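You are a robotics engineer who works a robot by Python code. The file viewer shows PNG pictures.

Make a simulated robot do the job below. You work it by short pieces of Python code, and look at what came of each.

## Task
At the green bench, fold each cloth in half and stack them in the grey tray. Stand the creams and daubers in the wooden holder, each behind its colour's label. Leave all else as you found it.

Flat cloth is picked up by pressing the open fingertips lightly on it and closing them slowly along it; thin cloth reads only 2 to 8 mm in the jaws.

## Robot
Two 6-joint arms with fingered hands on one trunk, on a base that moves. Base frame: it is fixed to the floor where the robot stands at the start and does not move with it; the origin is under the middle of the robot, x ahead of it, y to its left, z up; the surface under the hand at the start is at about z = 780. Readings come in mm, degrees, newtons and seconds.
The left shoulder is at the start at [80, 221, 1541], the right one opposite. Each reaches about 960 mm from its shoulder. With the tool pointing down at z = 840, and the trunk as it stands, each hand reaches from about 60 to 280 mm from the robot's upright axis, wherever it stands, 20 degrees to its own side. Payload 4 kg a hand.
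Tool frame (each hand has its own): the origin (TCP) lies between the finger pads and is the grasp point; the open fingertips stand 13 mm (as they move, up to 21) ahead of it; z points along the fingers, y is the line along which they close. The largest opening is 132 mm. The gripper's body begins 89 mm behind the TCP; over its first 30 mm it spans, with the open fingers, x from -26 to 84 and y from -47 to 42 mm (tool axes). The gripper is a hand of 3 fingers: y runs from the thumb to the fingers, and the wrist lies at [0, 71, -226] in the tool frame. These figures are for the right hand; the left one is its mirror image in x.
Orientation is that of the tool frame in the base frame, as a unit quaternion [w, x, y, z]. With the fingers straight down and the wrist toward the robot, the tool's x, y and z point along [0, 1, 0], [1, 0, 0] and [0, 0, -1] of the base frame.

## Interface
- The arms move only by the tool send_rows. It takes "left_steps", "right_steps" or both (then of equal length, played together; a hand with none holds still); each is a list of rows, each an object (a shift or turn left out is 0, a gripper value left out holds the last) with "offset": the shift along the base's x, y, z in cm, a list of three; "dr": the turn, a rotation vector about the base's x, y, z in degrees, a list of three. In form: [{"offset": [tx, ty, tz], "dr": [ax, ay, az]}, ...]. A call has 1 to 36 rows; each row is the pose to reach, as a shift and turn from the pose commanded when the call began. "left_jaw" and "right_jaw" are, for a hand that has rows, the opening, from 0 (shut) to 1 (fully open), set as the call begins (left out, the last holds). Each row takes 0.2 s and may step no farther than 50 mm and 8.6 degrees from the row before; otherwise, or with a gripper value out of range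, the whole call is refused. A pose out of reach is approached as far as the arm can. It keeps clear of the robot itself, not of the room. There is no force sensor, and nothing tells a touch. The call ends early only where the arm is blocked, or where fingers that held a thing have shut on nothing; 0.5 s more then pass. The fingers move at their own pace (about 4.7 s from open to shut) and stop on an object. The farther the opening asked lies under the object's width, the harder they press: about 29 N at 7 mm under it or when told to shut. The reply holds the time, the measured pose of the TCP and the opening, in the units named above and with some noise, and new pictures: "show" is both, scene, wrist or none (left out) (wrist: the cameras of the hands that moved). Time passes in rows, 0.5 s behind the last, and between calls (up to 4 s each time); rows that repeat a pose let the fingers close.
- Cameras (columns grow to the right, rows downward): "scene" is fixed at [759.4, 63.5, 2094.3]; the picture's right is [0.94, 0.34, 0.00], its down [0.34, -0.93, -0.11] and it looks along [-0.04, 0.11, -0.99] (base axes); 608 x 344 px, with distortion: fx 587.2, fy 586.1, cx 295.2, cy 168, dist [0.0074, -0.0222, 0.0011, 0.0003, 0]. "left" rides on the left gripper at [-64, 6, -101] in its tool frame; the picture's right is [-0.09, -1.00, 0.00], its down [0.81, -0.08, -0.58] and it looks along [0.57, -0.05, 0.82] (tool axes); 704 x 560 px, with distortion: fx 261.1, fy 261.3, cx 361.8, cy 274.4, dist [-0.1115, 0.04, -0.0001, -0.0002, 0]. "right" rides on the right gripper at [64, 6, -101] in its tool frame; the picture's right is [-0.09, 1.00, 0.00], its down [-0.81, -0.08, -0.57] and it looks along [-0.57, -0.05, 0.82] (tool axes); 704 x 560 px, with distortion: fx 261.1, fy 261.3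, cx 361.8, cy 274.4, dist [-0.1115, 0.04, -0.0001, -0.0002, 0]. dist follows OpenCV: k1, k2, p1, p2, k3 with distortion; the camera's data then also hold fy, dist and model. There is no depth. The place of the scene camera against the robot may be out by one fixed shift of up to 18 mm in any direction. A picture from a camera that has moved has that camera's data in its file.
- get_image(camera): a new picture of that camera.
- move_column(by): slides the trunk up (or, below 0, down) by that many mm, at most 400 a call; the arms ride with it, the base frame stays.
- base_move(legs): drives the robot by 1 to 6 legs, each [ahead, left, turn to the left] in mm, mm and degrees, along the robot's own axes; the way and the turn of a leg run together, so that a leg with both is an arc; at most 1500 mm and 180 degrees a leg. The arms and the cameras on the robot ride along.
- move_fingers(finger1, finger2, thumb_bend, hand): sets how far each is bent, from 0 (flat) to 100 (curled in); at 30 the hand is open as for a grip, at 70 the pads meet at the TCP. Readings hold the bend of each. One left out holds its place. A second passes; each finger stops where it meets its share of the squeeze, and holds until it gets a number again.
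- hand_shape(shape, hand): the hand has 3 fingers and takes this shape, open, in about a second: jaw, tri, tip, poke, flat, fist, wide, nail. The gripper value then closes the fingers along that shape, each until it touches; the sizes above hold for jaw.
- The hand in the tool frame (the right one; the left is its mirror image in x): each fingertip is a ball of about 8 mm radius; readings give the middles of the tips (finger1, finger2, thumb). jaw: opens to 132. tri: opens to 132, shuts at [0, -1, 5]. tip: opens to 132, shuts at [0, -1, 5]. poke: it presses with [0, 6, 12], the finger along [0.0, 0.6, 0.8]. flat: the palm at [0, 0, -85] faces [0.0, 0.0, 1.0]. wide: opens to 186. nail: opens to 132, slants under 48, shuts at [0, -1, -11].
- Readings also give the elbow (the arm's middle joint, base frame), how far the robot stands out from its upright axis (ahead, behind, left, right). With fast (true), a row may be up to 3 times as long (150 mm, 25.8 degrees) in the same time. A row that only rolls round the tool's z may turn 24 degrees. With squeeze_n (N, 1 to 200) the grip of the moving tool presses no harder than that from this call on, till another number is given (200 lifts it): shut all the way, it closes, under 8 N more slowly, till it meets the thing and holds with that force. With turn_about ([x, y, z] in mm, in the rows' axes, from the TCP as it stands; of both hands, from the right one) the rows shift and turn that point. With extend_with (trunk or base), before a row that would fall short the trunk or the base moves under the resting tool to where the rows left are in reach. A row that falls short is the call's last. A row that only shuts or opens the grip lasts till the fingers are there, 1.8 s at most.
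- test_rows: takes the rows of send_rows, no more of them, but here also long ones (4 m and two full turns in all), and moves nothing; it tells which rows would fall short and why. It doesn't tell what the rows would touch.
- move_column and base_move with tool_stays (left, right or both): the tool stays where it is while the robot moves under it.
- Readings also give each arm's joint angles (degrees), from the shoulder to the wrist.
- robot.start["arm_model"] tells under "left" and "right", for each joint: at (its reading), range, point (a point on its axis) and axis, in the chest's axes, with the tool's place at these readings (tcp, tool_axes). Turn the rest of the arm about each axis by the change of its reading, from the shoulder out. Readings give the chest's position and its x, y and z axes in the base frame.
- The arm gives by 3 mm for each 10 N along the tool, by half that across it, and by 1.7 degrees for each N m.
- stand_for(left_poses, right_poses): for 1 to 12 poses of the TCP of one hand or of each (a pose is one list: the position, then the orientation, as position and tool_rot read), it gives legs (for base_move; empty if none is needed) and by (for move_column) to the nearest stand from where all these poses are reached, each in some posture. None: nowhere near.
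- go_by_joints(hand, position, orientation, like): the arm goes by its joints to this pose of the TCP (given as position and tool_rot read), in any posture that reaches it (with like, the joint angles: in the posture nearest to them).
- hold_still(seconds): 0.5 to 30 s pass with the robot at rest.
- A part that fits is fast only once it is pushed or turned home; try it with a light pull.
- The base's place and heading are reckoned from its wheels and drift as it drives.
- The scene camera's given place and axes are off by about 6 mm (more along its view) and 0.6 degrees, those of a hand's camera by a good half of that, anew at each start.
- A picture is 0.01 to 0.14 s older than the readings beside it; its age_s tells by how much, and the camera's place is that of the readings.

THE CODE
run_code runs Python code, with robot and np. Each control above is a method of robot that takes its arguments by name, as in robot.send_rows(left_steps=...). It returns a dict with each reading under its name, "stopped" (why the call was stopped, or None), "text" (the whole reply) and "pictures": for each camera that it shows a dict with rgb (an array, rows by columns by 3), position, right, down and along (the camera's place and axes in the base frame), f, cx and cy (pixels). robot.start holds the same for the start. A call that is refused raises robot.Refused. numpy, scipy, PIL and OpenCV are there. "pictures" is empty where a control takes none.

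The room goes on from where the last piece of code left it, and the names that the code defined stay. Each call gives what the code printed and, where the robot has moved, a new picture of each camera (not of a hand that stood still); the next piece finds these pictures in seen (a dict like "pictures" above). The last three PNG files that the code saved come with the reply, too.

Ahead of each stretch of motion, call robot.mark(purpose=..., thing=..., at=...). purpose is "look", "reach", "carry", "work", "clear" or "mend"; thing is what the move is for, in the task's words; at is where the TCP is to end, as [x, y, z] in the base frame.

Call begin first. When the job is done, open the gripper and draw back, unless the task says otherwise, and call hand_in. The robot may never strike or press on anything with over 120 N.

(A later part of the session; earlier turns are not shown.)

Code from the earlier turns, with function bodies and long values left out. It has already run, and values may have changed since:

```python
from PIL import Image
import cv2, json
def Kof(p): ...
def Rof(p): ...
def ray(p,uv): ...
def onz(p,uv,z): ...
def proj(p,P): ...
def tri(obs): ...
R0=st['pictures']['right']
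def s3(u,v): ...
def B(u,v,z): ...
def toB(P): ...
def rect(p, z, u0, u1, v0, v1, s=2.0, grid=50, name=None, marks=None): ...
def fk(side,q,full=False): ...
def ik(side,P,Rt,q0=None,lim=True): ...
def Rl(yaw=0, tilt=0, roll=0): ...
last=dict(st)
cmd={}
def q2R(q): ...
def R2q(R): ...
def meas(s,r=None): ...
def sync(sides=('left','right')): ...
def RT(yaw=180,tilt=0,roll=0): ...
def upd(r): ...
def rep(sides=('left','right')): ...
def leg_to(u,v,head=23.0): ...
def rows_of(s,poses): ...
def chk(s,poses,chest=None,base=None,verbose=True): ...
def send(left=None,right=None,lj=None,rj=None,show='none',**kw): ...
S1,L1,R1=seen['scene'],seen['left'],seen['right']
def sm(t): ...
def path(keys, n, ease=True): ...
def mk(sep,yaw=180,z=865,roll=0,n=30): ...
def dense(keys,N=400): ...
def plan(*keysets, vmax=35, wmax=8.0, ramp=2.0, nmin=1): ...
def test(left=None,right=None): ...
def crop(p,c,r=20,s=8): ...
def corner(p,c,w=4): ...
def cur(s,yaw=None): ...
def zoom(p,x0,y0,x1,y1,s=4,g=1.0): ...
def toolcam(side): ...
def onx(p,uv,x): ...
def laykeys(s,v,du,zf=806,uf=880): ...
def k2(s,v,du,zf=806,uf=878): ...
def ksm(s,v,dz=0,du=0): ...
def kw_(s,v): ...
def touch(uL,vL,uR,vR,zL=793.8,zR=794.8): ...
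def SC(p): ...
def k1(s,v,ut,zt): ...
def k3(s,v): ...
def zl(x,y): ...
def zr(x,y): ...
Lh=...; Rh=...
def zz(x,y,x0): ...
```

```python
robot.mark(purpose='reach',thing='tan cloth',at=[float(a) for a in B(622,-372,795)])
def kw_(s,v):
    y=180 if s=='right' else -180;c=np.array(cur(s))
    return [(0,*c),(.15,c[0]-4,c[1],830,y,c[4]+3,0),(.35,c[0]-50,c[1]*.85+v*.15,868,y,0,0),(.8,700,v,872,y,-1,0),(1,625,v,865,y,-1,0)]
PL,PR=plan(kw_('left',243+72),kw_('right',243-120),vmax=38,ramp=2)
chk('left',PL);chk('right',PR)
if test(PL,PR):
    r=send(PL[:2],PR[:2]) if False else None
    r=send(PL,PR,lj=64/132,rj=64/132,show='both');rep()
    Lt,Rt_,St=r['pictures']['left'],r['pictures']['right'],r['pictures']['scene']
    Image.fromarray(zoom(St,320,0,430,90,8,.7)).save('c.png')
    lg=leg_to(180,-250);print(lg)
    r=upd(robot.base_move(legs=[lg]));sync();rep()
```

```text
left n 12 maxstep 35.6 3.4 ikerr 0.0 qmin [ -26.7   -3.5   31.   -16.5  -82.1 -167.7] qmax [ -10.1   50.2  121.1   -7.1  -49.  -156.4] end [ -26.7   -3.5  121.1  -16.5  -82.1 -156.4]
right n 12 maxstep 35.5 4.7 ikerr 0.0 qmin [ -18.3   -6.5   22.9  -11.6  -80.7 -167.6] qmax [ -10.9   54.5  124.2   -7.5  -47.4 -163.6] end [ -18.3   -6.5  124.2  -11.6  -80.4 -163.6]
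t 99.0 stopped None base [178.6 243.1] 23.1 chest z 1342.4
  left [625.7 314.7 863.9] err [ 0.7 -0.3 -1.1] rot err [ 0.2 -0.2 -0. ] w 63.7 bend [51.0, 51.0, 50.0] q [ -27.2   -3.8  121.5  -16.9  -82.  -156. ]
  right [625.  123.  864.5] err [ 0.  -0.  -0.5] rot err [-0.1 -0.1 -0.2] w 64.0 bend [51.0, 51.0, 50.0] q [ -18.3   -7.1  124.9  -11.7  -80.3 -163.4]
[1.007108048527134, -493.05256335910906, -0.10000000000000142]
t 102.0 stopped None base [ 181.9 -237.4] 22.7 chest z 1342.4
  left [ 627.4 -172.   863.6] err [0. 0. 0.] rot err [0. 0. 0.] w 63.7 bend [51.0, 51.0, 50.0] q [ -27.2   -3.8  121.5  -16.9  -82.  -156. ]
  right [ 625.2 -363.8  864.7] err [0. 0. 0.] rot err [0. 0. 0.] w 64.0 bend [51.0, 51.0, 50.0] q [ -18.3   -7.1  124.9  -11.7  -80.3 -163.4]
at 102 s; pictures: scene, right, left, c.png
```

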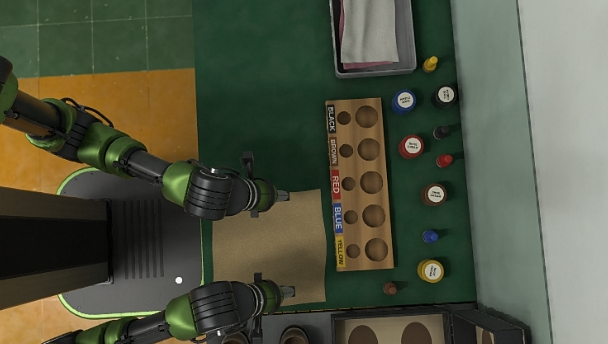

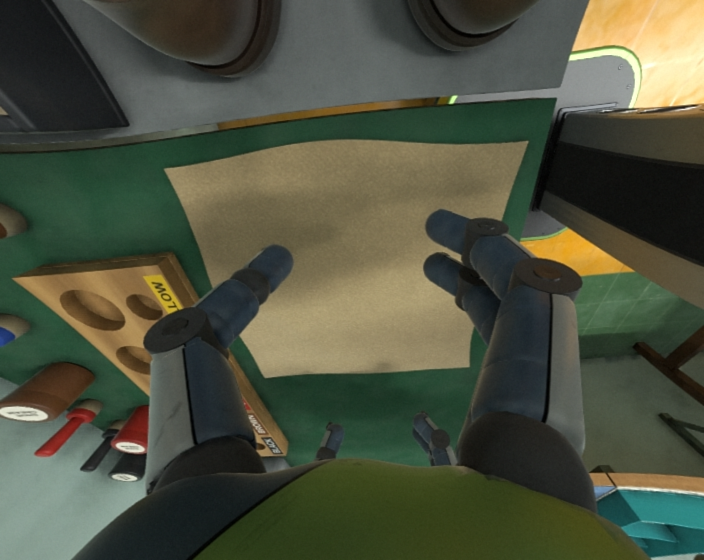

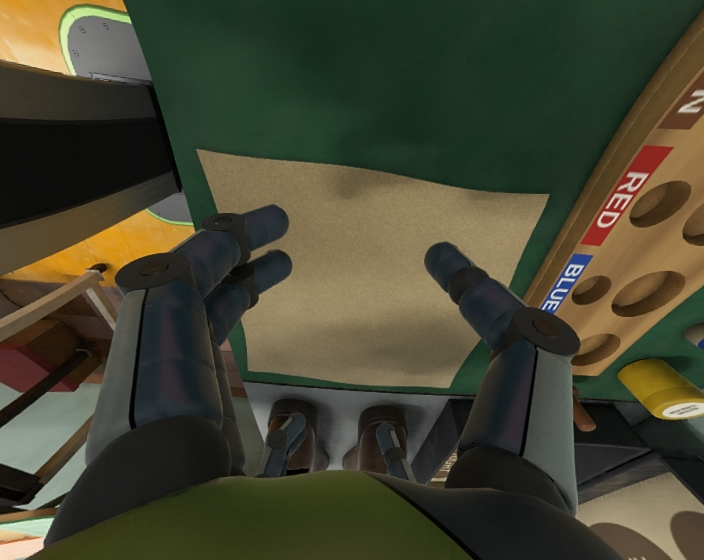

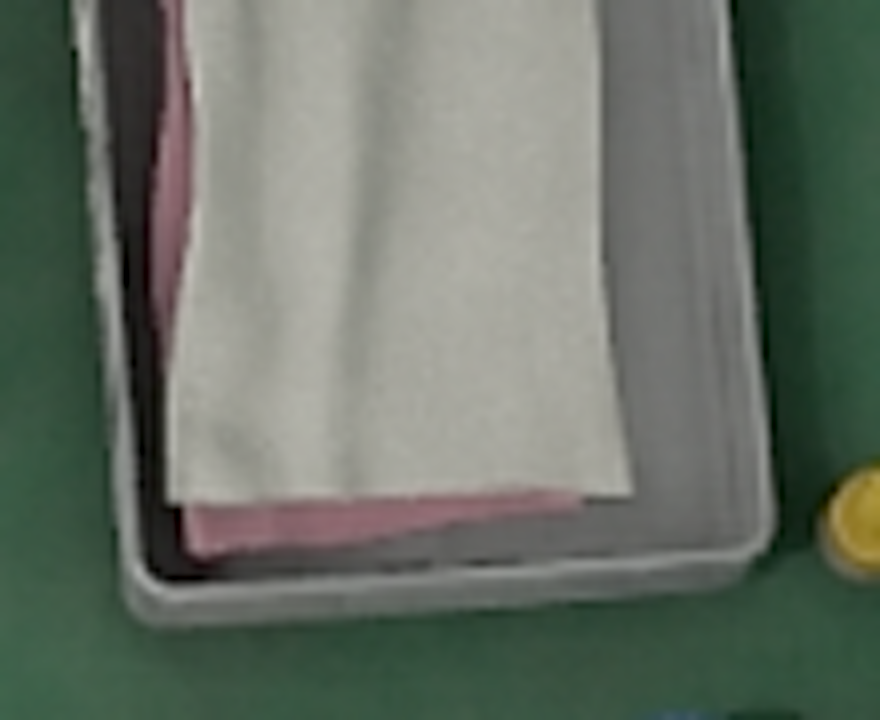

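```python
Li,Ri=seen['left'],seen['right']
a=rect(Ri,781,490,800,-430,-120,2.6,grid=20);b=rect(Li,781,490,800,-430,-120,2.6,grid=20)
Image.fromarray(np.hstack([b,a])).save('b.png')
print([toB(onz(Li,uv,781)) for uv in ((196,149),(549,194))],[toB(onz(Ri,uv,781)) for uv in ((528,141),(164,169))])
```

```text
[array([ 510.2, -144. ,  781. ]), array([ 762. , -151.4,  781. ])] [array([ 508.6, -395. ,  781. ]), array([ 759.7, -403.7,  781. ])]
at 102 s; pictures: b.png
```

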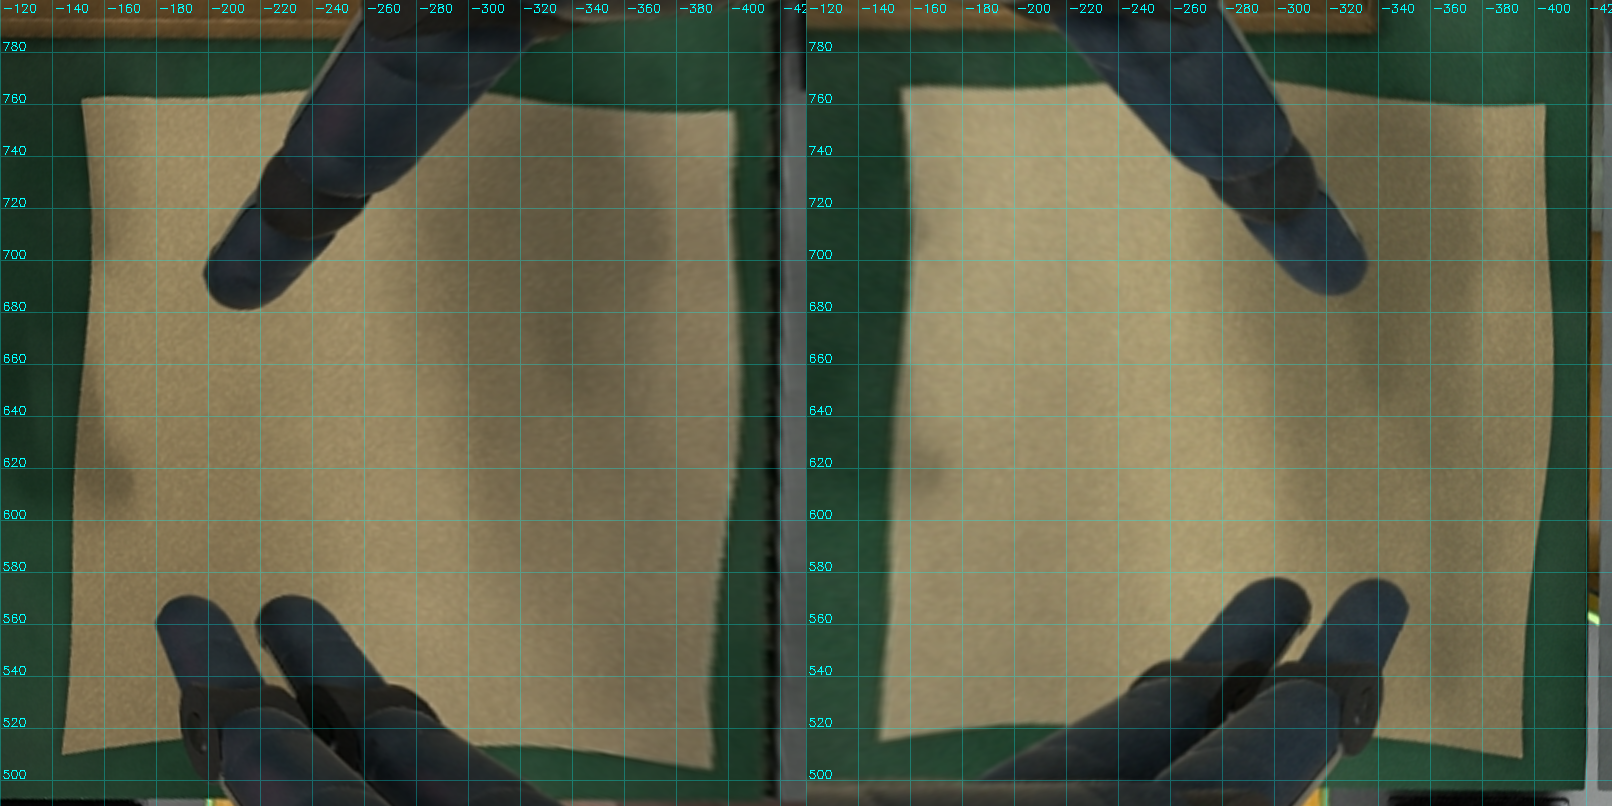

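```python
def touch(uL,vL,uR,vR,zL=793.3,zR=795.0,t=-1.0):
    PL,PR=plan([(0,*cur('left')),(.6,uL,vL,zL+25,-180,t,0),(1,uL,vL,zL+5,-180,t,0)],[(0,*cur('right')),(.6,uR,vR,zR+25,180,t,0),(1,uR,vR,zR+5,180,t,0)],vmax=20,ramp=1.5)
    for d in (1.8,0):
        PL.append((B(uL,vL,zL+d),RT(-180,t)));PR.append((B(uR,vR,zR+d),RT(180,t)))
    if test(PL,PR): r=send(PL,PR);rep()
touch(620,-182,618,-373)
robot.mark(purpose='work',thing='tan cloth',at=[float(a) for a in cmd['right'][0]])
r=upd(robot.move_fingers(thumb_bend=71,hand='right'));rep(['right']);print(last['right_fingertips'])
```

```text
t 103.7 stopped None base [ 181.9 -237.6] 22.7 chest z 1342.5
  left [ 619.4 -183.7  794.7] err [-0.6 -1.7  1.4] rot err [ 0.1 -0.1  0.1] w 63.7 bend [51.0, 51.0, 50.0] q [ -29.4   -6.8  112.5  -19.4  -71.5 -149.8]
  right [ 618.2 -374.4  797. ] err [ 0.2 -1.4  2. ] rot err [ 0.1 -0.3  0. ] w 63.7 bend [51.0, 51.0, 50.0] q [ -16.9  -11.5  117.2  -11.2  -67.9 -162.7]
t 105.1 stopped None base [ 181.9 -237.6] 22.7 chest z 1342.4
  right [ 619.1 -373.8  797.1] err [ 1.1 -0.8  2.1] rot err [ 0.1 -0.5  0. ] w 35.0 bend [51.0, 51.0, 70.0] q [ -17.   -11.5  117.2  -11.2  -67.8 -162.7]
[[12.5, 39.8, 4.6], [-12.1, 39.8, 5.2], [0.2, -8.8, 3.9]]
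at 105 s; pictures: scene, right, left
```

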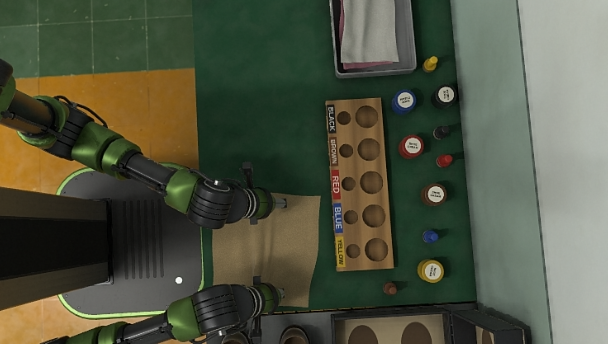

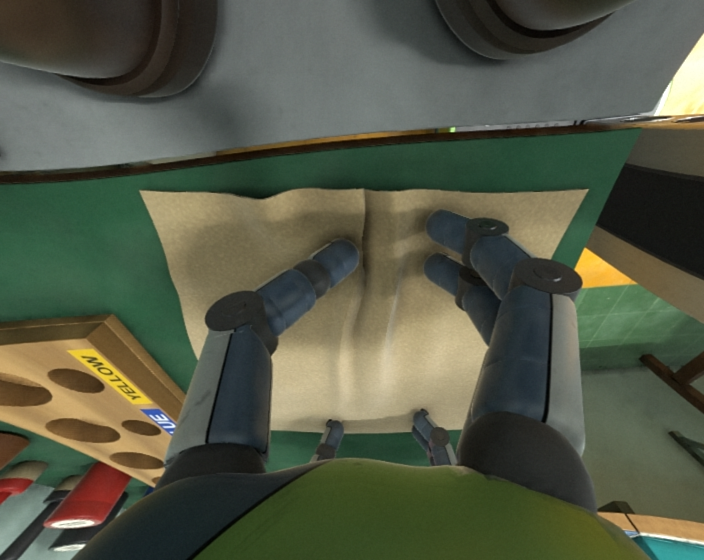

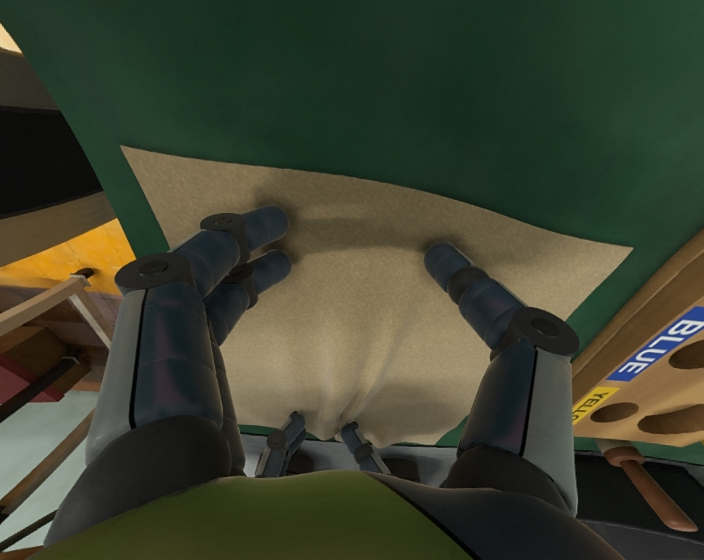

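```python
r=upd(robot.move_fingers(thumb_bend=71,hand='left'));rep();print(last['left_fingertips'])
def look(sides=('left','right')): return [robot.get_image(camera=s)['pictures'][s] for s in sides]
Lj,Rj=look()
a=rect(Rj,782,490,800,-430,-120,2.6,grid=20);b=rect(Lj,782,490,800,-430,-120,2.6,grid=20)
Image.fromarray(np.hstack([b,a])).save('b.png')
Image.fromarray(np.hstack([zoom(Lj,240,150,440,460,3.5,.7),zoom(Rj,280,150,480,460,3.5,.7)])).save('a.png')
```

```text
t 106.0 stopped None base [ 181.9 -237.6] 22.7 chest z 1342.4
  left [ 621.3 -183.9  795.2] err [ 1.3 -1.9  1.9] rot err [ 0.1 -0.4  0.1] w 49.0 bend [51.0, 50.0, 62.0] q [ -29.4   -6.8  112.5  -19.6  -71.2 -149.7]
  right [ 619.1 -374.   796.9] err [ 1.1 -1.   1.9] rot err [ 0.1 -0.4  0. ] w 34.6 bend [51.0, 51.0, 71.0] q [ -16.9  -11.4  117.2  -11.2  -67.9 -162.7]
[[-12.3, 40.2, 5.6], [11.5, 40.3, 4.7], [0.0, -23.1, 5.0]]
at 106 s; pictures: scene, left, b.png, a.png
```

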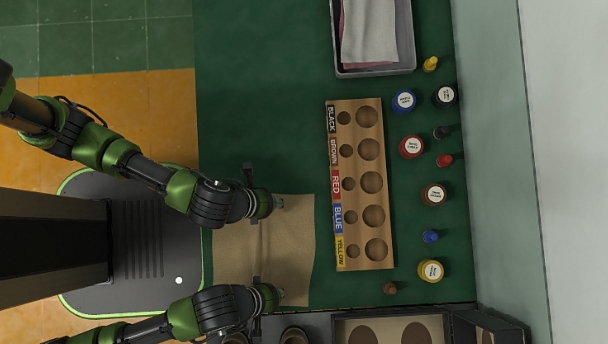

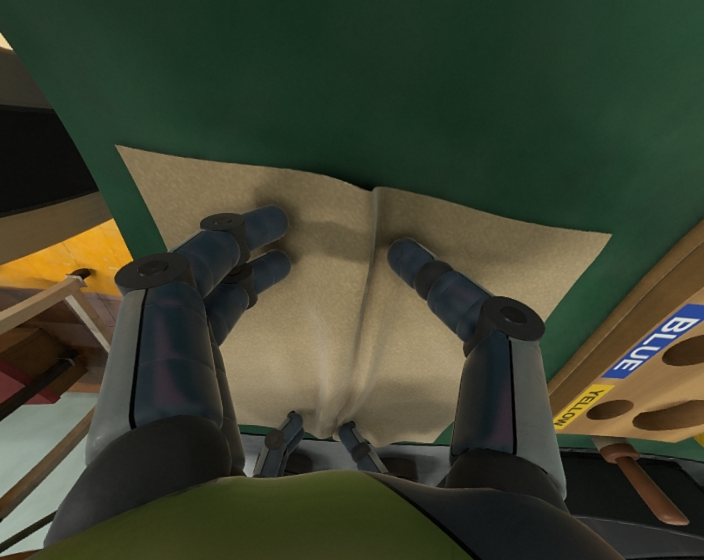

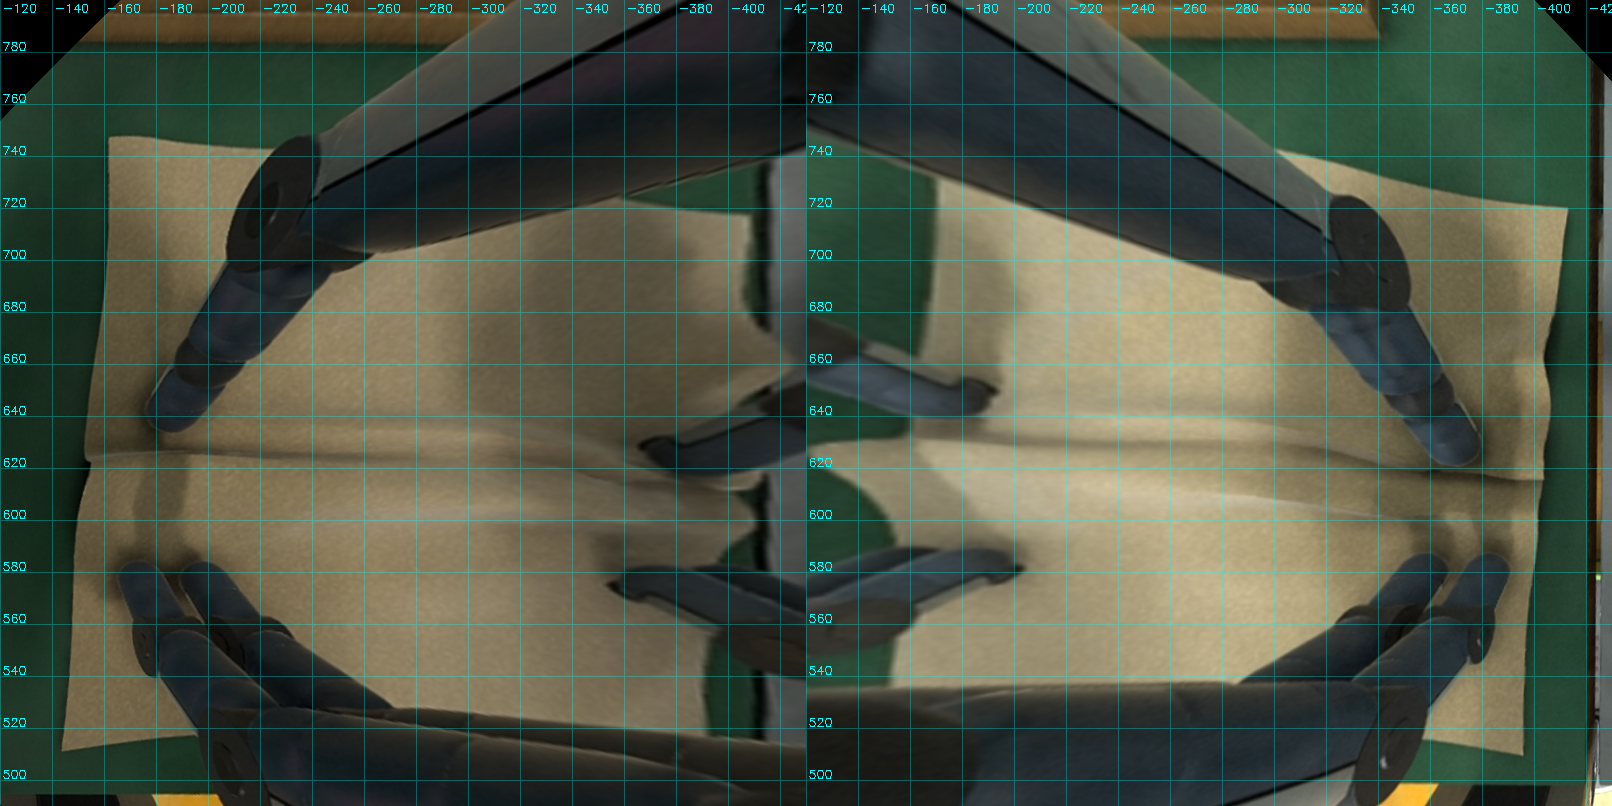

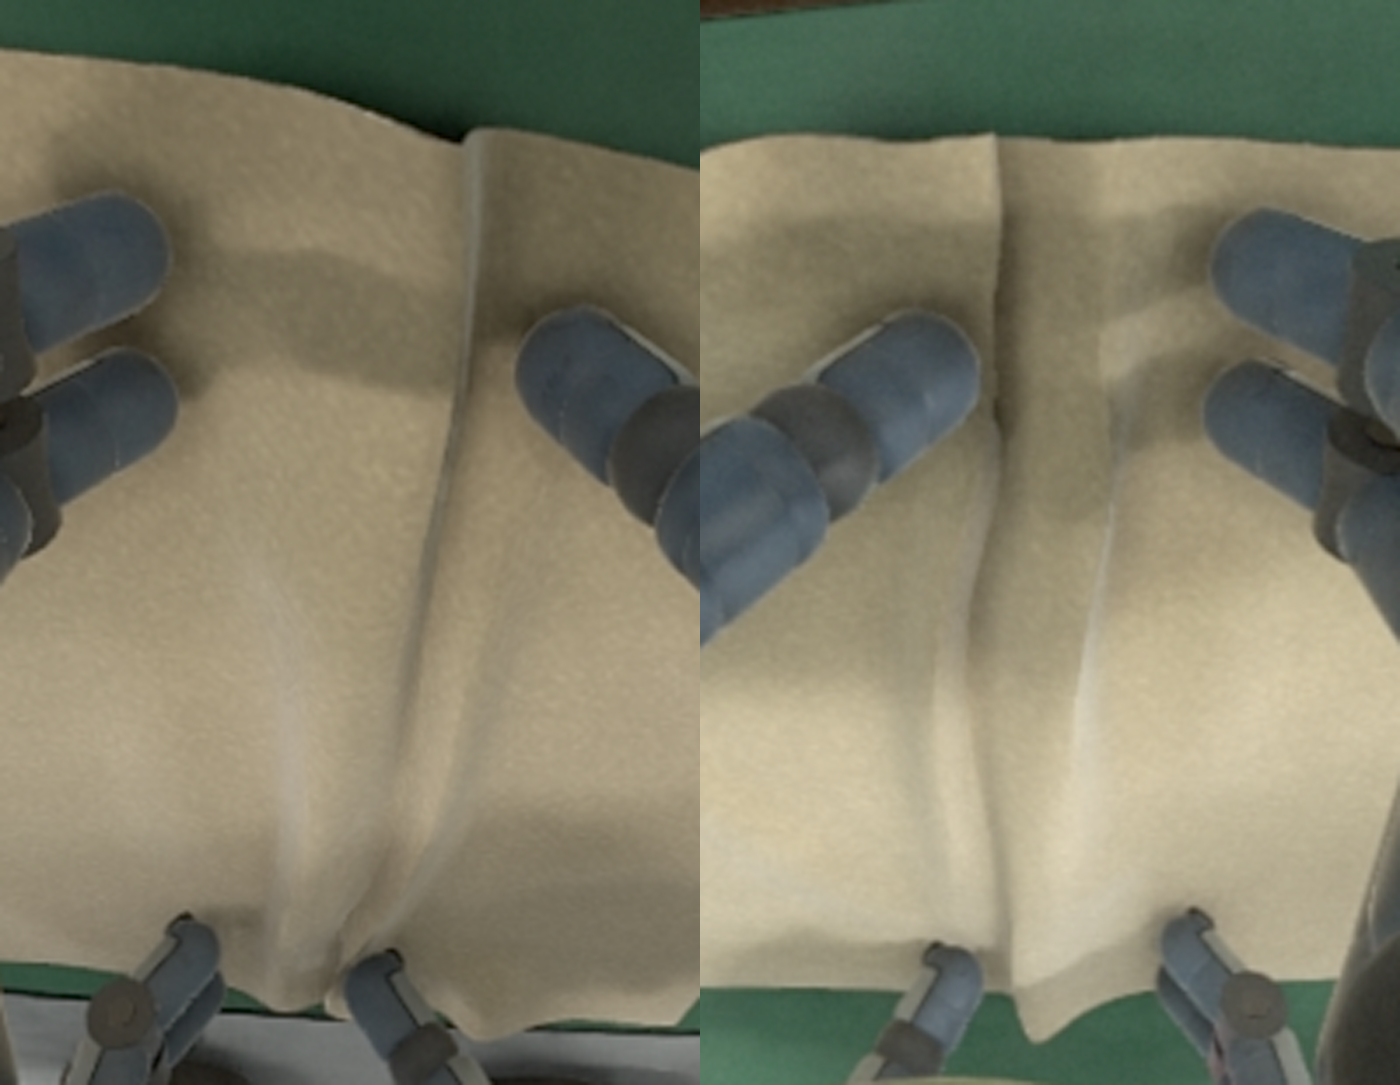

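```python
PL=[(B(u,-182,z),RT(-180,t)) for u,z,t in ((619,794.6,-3),(617,795.2,-4.5),(615,795,-4.5),(613.5,794.6,-4),(613,794.2,-3),(613,793.8,-2),(613,793.5,-1.5),(613,793.5,-1.5))]
PR=[(B(618,-373,z),RT(180,-1)) for z in (799,804,809,812,812,812,812,812)]
r=send(PL,PR,lj=0,show='wrist');rep();print(last['left_fingertips'])
```

```text
t 108.3 stopped None base [ 181.8 -237.5] 22.7 chest z 1342.4
  left [ 612.1 -183.7  795.4] err [-0.9 -1.7  1.9] rot err [0.  0.2 0.1] w 0.0 bend [65.0, 66.0, 70.0] q [ -29.7   -7.4  113.3  -19.   -72.5 -149.6]
  right [ 617.7 -374.9  811.6] err [-0.3 -1.9 -0.4] rot err [ 0.1 -0.1  0. ] w 33.9 bend [51.0, 51.0, 71.0] q [ -16.8  -11.   119.3  -10.9  -70.7 -163.3]
[[-11.6, 16.8, 4.8], [12.5, 14.0, 5.9], [-0.2, -2.9, 5.2]]
at 108 s; pictures: scene, right, left
```

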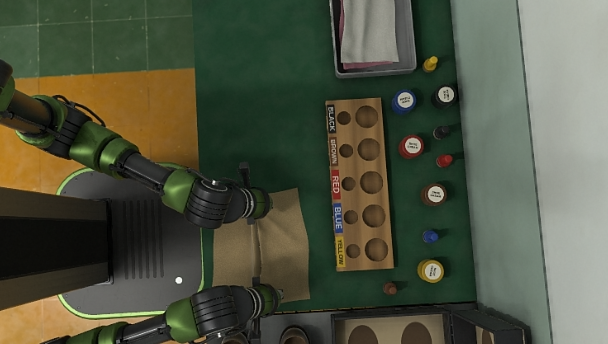

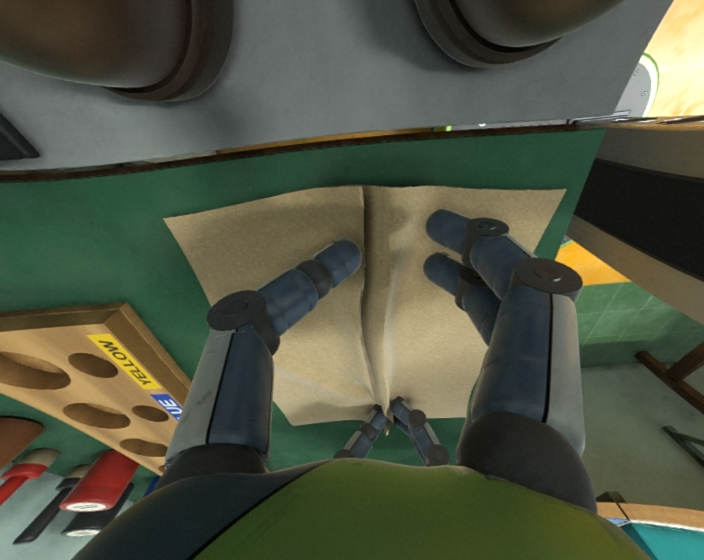

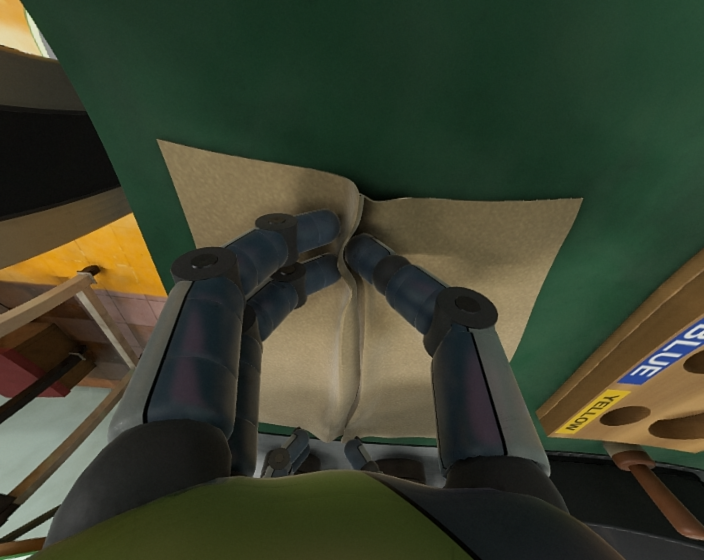

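```python
Lk=seen['left'];print([toB(onz(Lk,uv,782)) for uv in ((157,139),(583,198))])
PL=[(B(613,-182,z),RT(-180,-1)) for z in (793.8,794.5,798,806,816,825,830)]
r=send(left=PL,lj=0);rep();print(last['left_fingertips'])
Lj,Rj=look()
a=rect(Rj,782,490,800,-430,-120,2.6,grid=20);b=rect(Lj,782,490,800,-430,-120,2.6,grid=20)
Image.fromarray(np.hstack([b,a])).save('b.png')
Image.fromarray(np.hstack([zoom(Lj,240,150,440,460,3.5,.7),zoom(Rj,280,150,480,460,3.5,.7)])).save('a.png')
```

```text
[array([ 519.8, -140.2,  782. ]), array([ 710. , -145.3,  782. ])]
t 110.6 stopped None base [ 181.9 -237.6] 22.7 chest z 1342.4
  left [ 612.5 -183.3  829.8] err [-0.5 -1.3 -0.2] rot err [-0.   0.1  0.1] w 0.0 bend [67.0, 67.0, 70.0] q [ -29.8   -6.6  118.4  -18.9  -77.5 -151.4]
  right [ 617.8 -374.9  811.5] err [-0.2 -1.9 -0.5] rot err [ 0.1 -0.1  0. ] w 33.9 bend [51.0, 51.0, 71.0] q [ -16.9  -11.   119.4  -11.   -70.7 -163.3]
[[-12.2, 13.3, 4.4], [12.2, 13.1, 5.1], [0.3, 0.3, 3.2]]
at 111 s; pictures: scene, left, b.png, a.png
```

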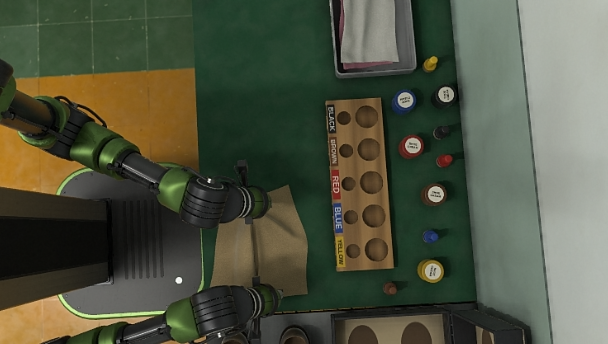

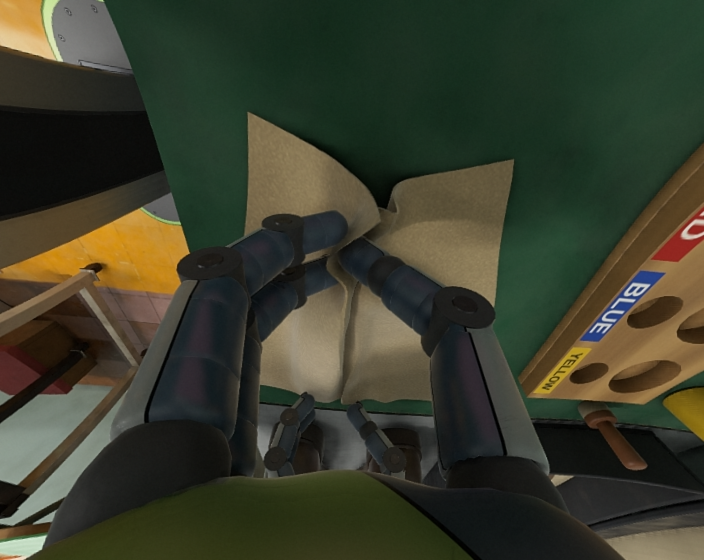

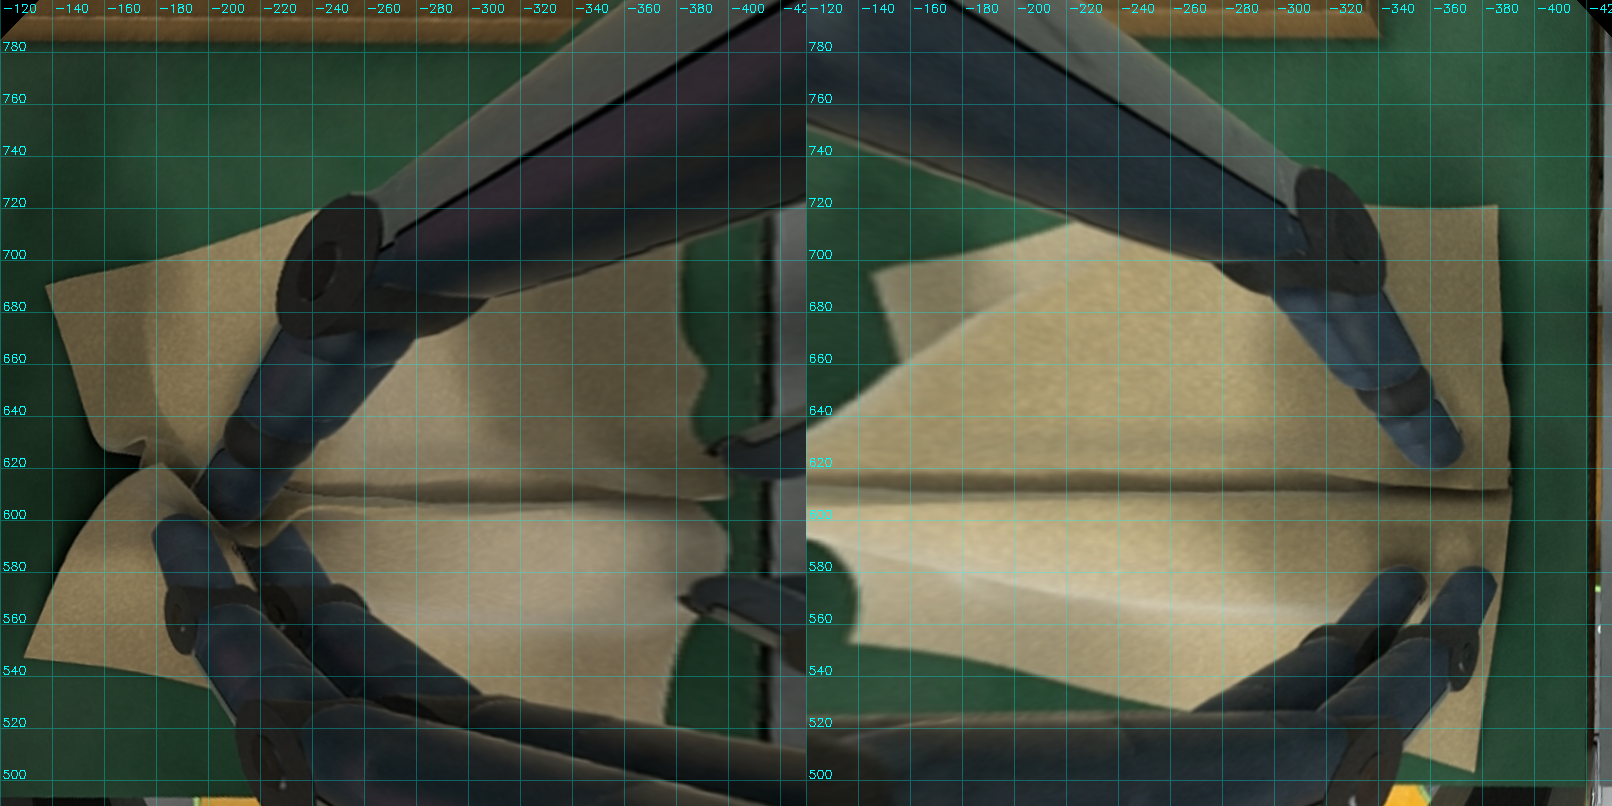

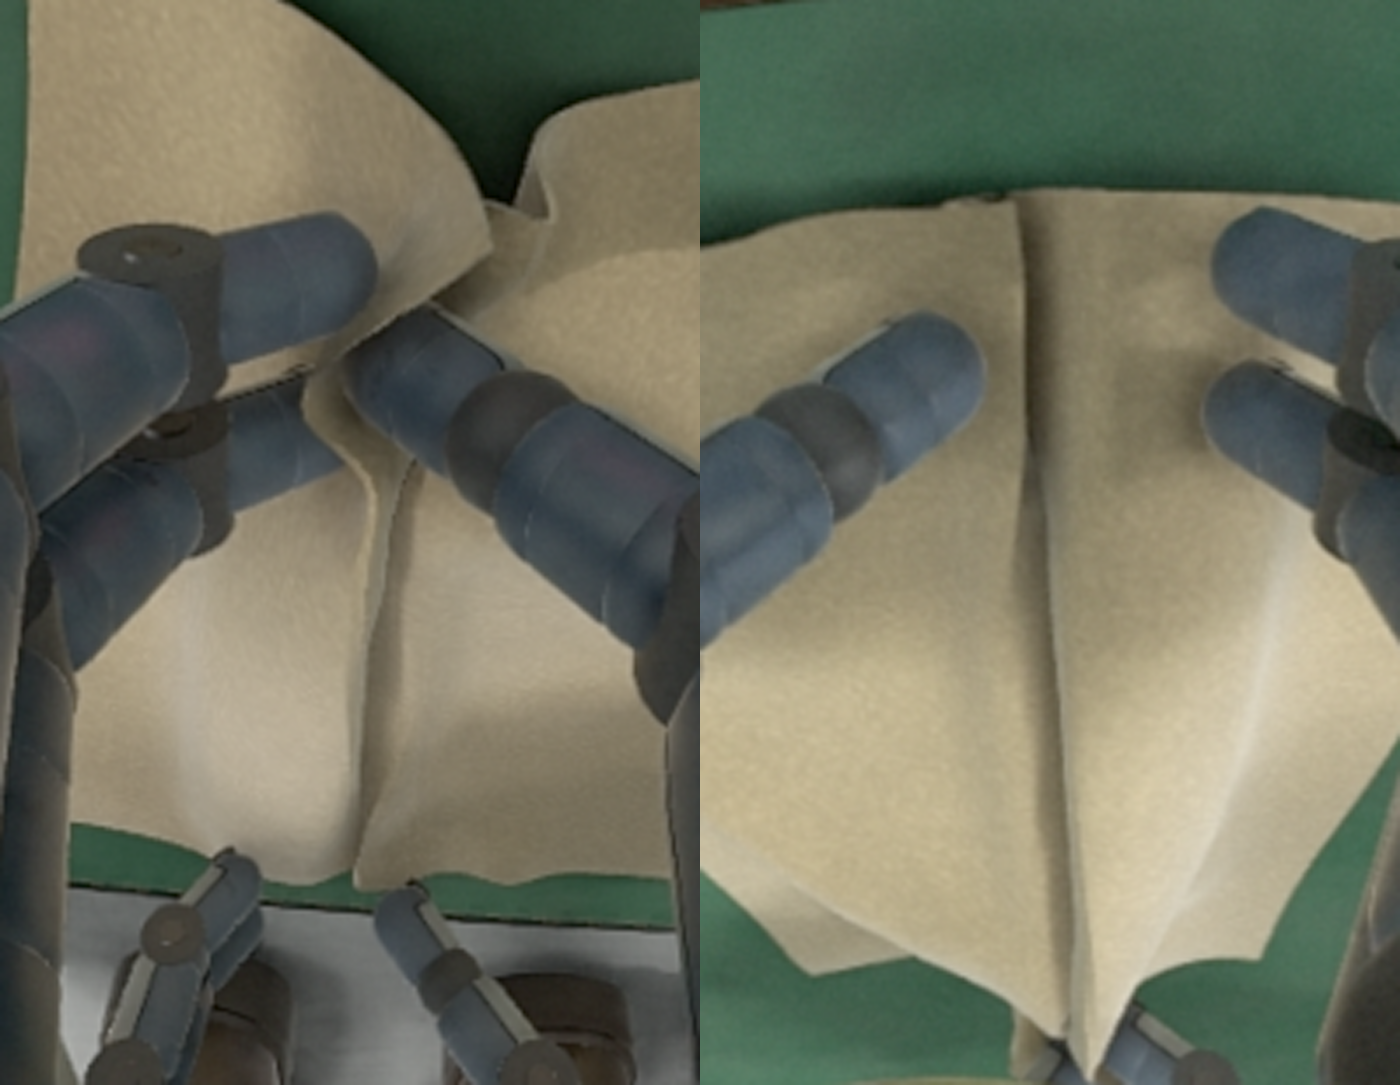

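```python
robot.mark(purpose='reach',thing='tan cloth',at=[float(a) for a in B(612,-355,795.5)])
PR=[(B(u,v,z),RT(180,-1)) for u,v,z in ((617,-369,812),(614,-361,811),(612.5,-356,809),(612,-355,805),(612,-355,800),(612,-355,797),(612,-355,795.5))]
r=send(right=PR,rj=36/132,show='wrist');rep(['right']);print(last['right_fingertips'])
Image.fromarray(r['pictures']['right']['rgb']).save('a.png')
robot.mark(purpose='work',thing='tan cloth',at=[float(a) for a in cmd['right'][0]])
r=send(right=[cmd['right']]*3,rj=0);rep(['right']);print(last['right_fingertips'])
```

```text
t 112.2 stopped None base [ 181.9 -237.6] 22.7 chest z 1342.5
  right [ 612.  -356.4  797.6] err [ 0.  -1.4  2.1] rot err [ 0.1 -0.3  0. ] w 35.0 bend [59.0, 59.0, 59.0] q [ -20.5  -11.5  117.4  -13.5  -68.9 -159.1]
[[12.0, 25.6, 4.9], [-11.7, 26.0, 4.5], [0.4, -26.6, 4.1]]
t 114.6 stopped None base [ 181.9 -237.6] 22.7 chest z 1342.4
  right [ 611.7 -356.1  796.2] err [-0.3 -1.1  0.7] rot err [ 0.1 -0.1  0. ] w 7.3 bend [75.0, 73.0, 63.0] q [ -20.5  -11.5  117.2  -13.4  -68.8 -159.1]
[[11.6, -3.1, 1.6], [-11.3, 0.9, 4.4], [0.0, -16.7, 2.3]]
at 115 s; pictures: scene, right, a.png
```

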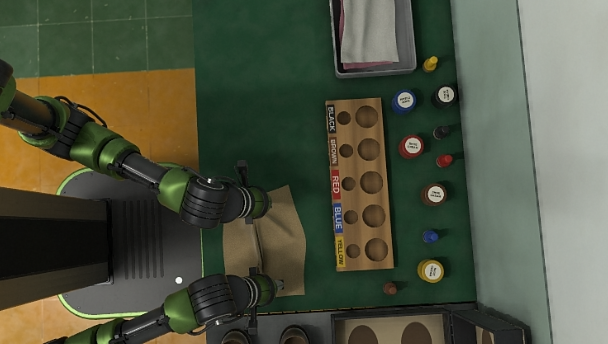

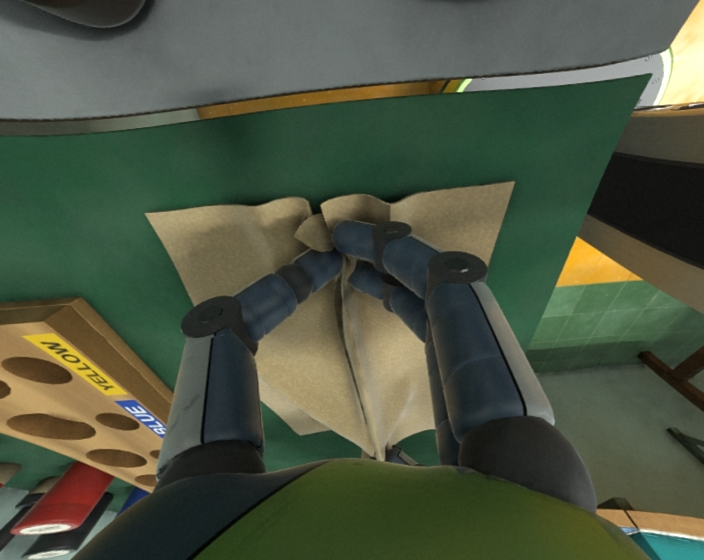

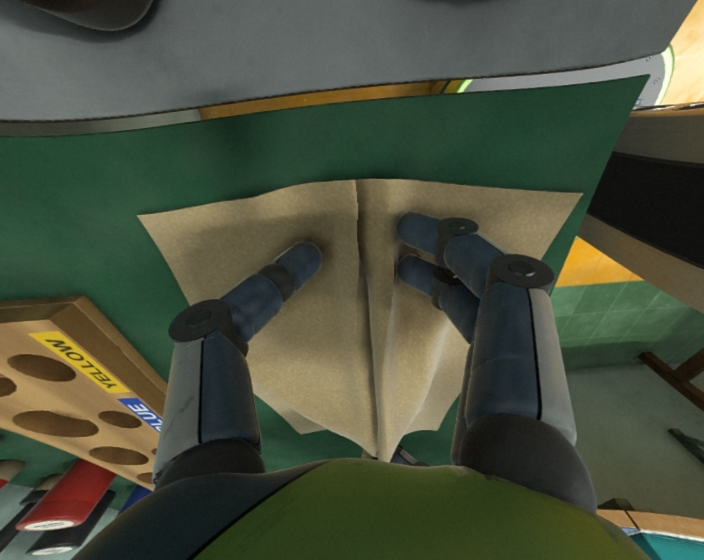

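```python
PL,PR=plan([(0,*cur('left')),(.3,620,-178,850,-180,0,0),(1,665,-157,950,-180,2,0)],[(0,*cur('right')),(.3,612,-352,842,180,0,0),(1,650,-332,950,180,2,0)],vmax=20,ramp=2)
if test(PL,PR):
    robot.mark(purpose='work',thing='tan cloth',at=[float(a) for a in PR[-1][0]])
    r=send(PL,PR);rep();print(last['left_fingertips'],last['right_fingertips'])
```

```text
t 117.3 stopped None base [ 181.9 -237.6] 22.7 chest z 1342.4
  left [ 664.6 -158.4  950.2] err [-0.4 -1.4  0.2] rot err [-0.   0.2  0.1] w 0.0 bend [67.0, 67.0, 70.0] q [ -23.     5.3  126.9  -15.4  -92.7 -162.9]
  right [ 649.9 -333.1  950. ] err [-0.1 -1.1  0. ] rot err [ 0.1 -0.  -0.2] w 7.3 bend [75.0, 73.0, 63.0] q [ -22.8    3.   129.6  -14.9  -92.8 -163.6]
[[-12.2, 13.3, 4.4], [12.2, 13.1, 5.1], [0.3, 0.3, 3.2]] [[11.6, -3.1, 1.6], [-11.3, 0.9, 4.4], [0.0, -16.7, 2.3]]
at 117 s; pictures: scene, right, left
```

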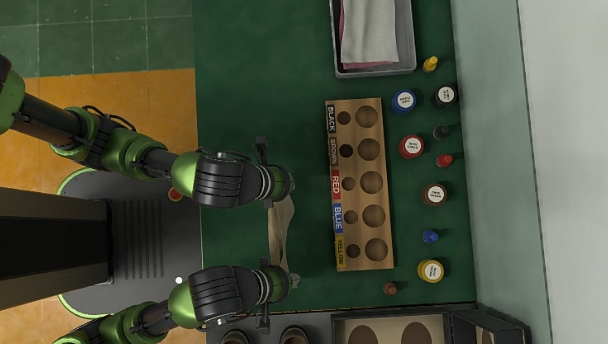

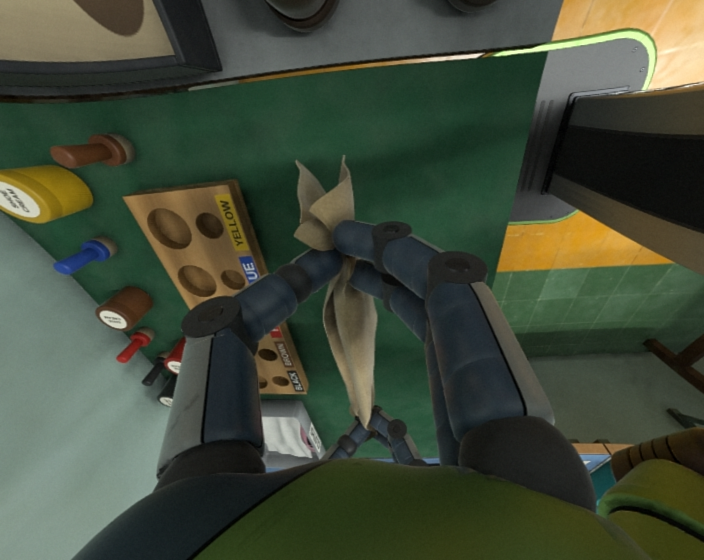

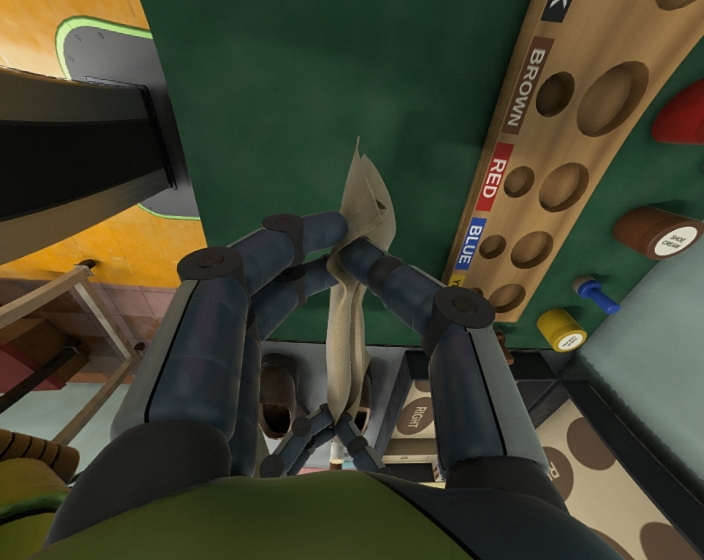

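```python
Lm,Rm,Sm=seen['left'],seen['right'],seen['scene']
lg=leg_to(181,258);print(lg)
robot.mark(purpose='carry',thing='tan cloth',at=[float(a) for a in B(865,160,825)])
r=upd(robot.base_move(legs=[lg]));sync();rep()
Ln,Rn=look()
a=rect(Rn,792,790,1010,80,420,2.4,grid=20);b=rect(Ln,792,790,1010,80,420,2.4,grid=20)
Image.fromarray(np.hstack([b,a])).save('b.png')
a=rect(Rn,817,790,1010,80,420,2.4,grid=20);b=rect(Ln,817,790,1010,80,420,2.4,grid=20)
Image.fromarray(np.hstack([b,a])).save('c.png')
Image.fromarray(np.hstack([zoom(Ln,300,120,420,450,3.2,.7),zoom(Rn,280,120,400,450,3.2,.7)])).save('a.png')
for nm,p,uv in (('nearL',Ln,(359,136)),('farL',Ln,(364,153)),('nearR',Rn,(344,154)),('farR',Rn,(296,160))):
    print(nm,[toB(onz(p,uv,z)) for z in (870,850,830)])
```

```text
[-2.232905902095437, 495.57024778156074, 0.3000000000000007]
t 120.8 stopped None base [175.6 263.2] 23.2 chest z 1342.4
  left [660.2 346.1 950. ] err [0. 0. 0.] rot err [0. 0. 0.] w 0.0 bend [67.0, 67.0, 70.0] q [ -23.1    5.1  127.   -15.6  -92.2 -162.8]
  right [647.4 171.4 949.9] err [0. 0. 0.] rot err [0. 0. 0.] w 7.3 bend [75.0, 73.0, 63.0] q [ -22.7    3.   129.6  -14.8  -92.8 -163.6]
nearL [array([656.4, 389.3, 870. ]), array([657.2, 387. , 850. ]), array([658. , 384.8, 830. ])]
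farL [array([660.7, 379.4, 870. ]), array([661.9, 376. , 850. ]), array([663.2, 372.7, 830. ])]
nearR [array([659.2, 137.6, 870. ]), array([661.4, 141. , 850. ]), array([663.7, 144.4, 830. ])]
farR [array([691.6, 138.6, 870. ]), array([697.4, 142.1, 850. ]), array([703.3, 145.6, 830. ])]
at 121 s; pictures: scene, right, left, b.png, c.png, a.png
```

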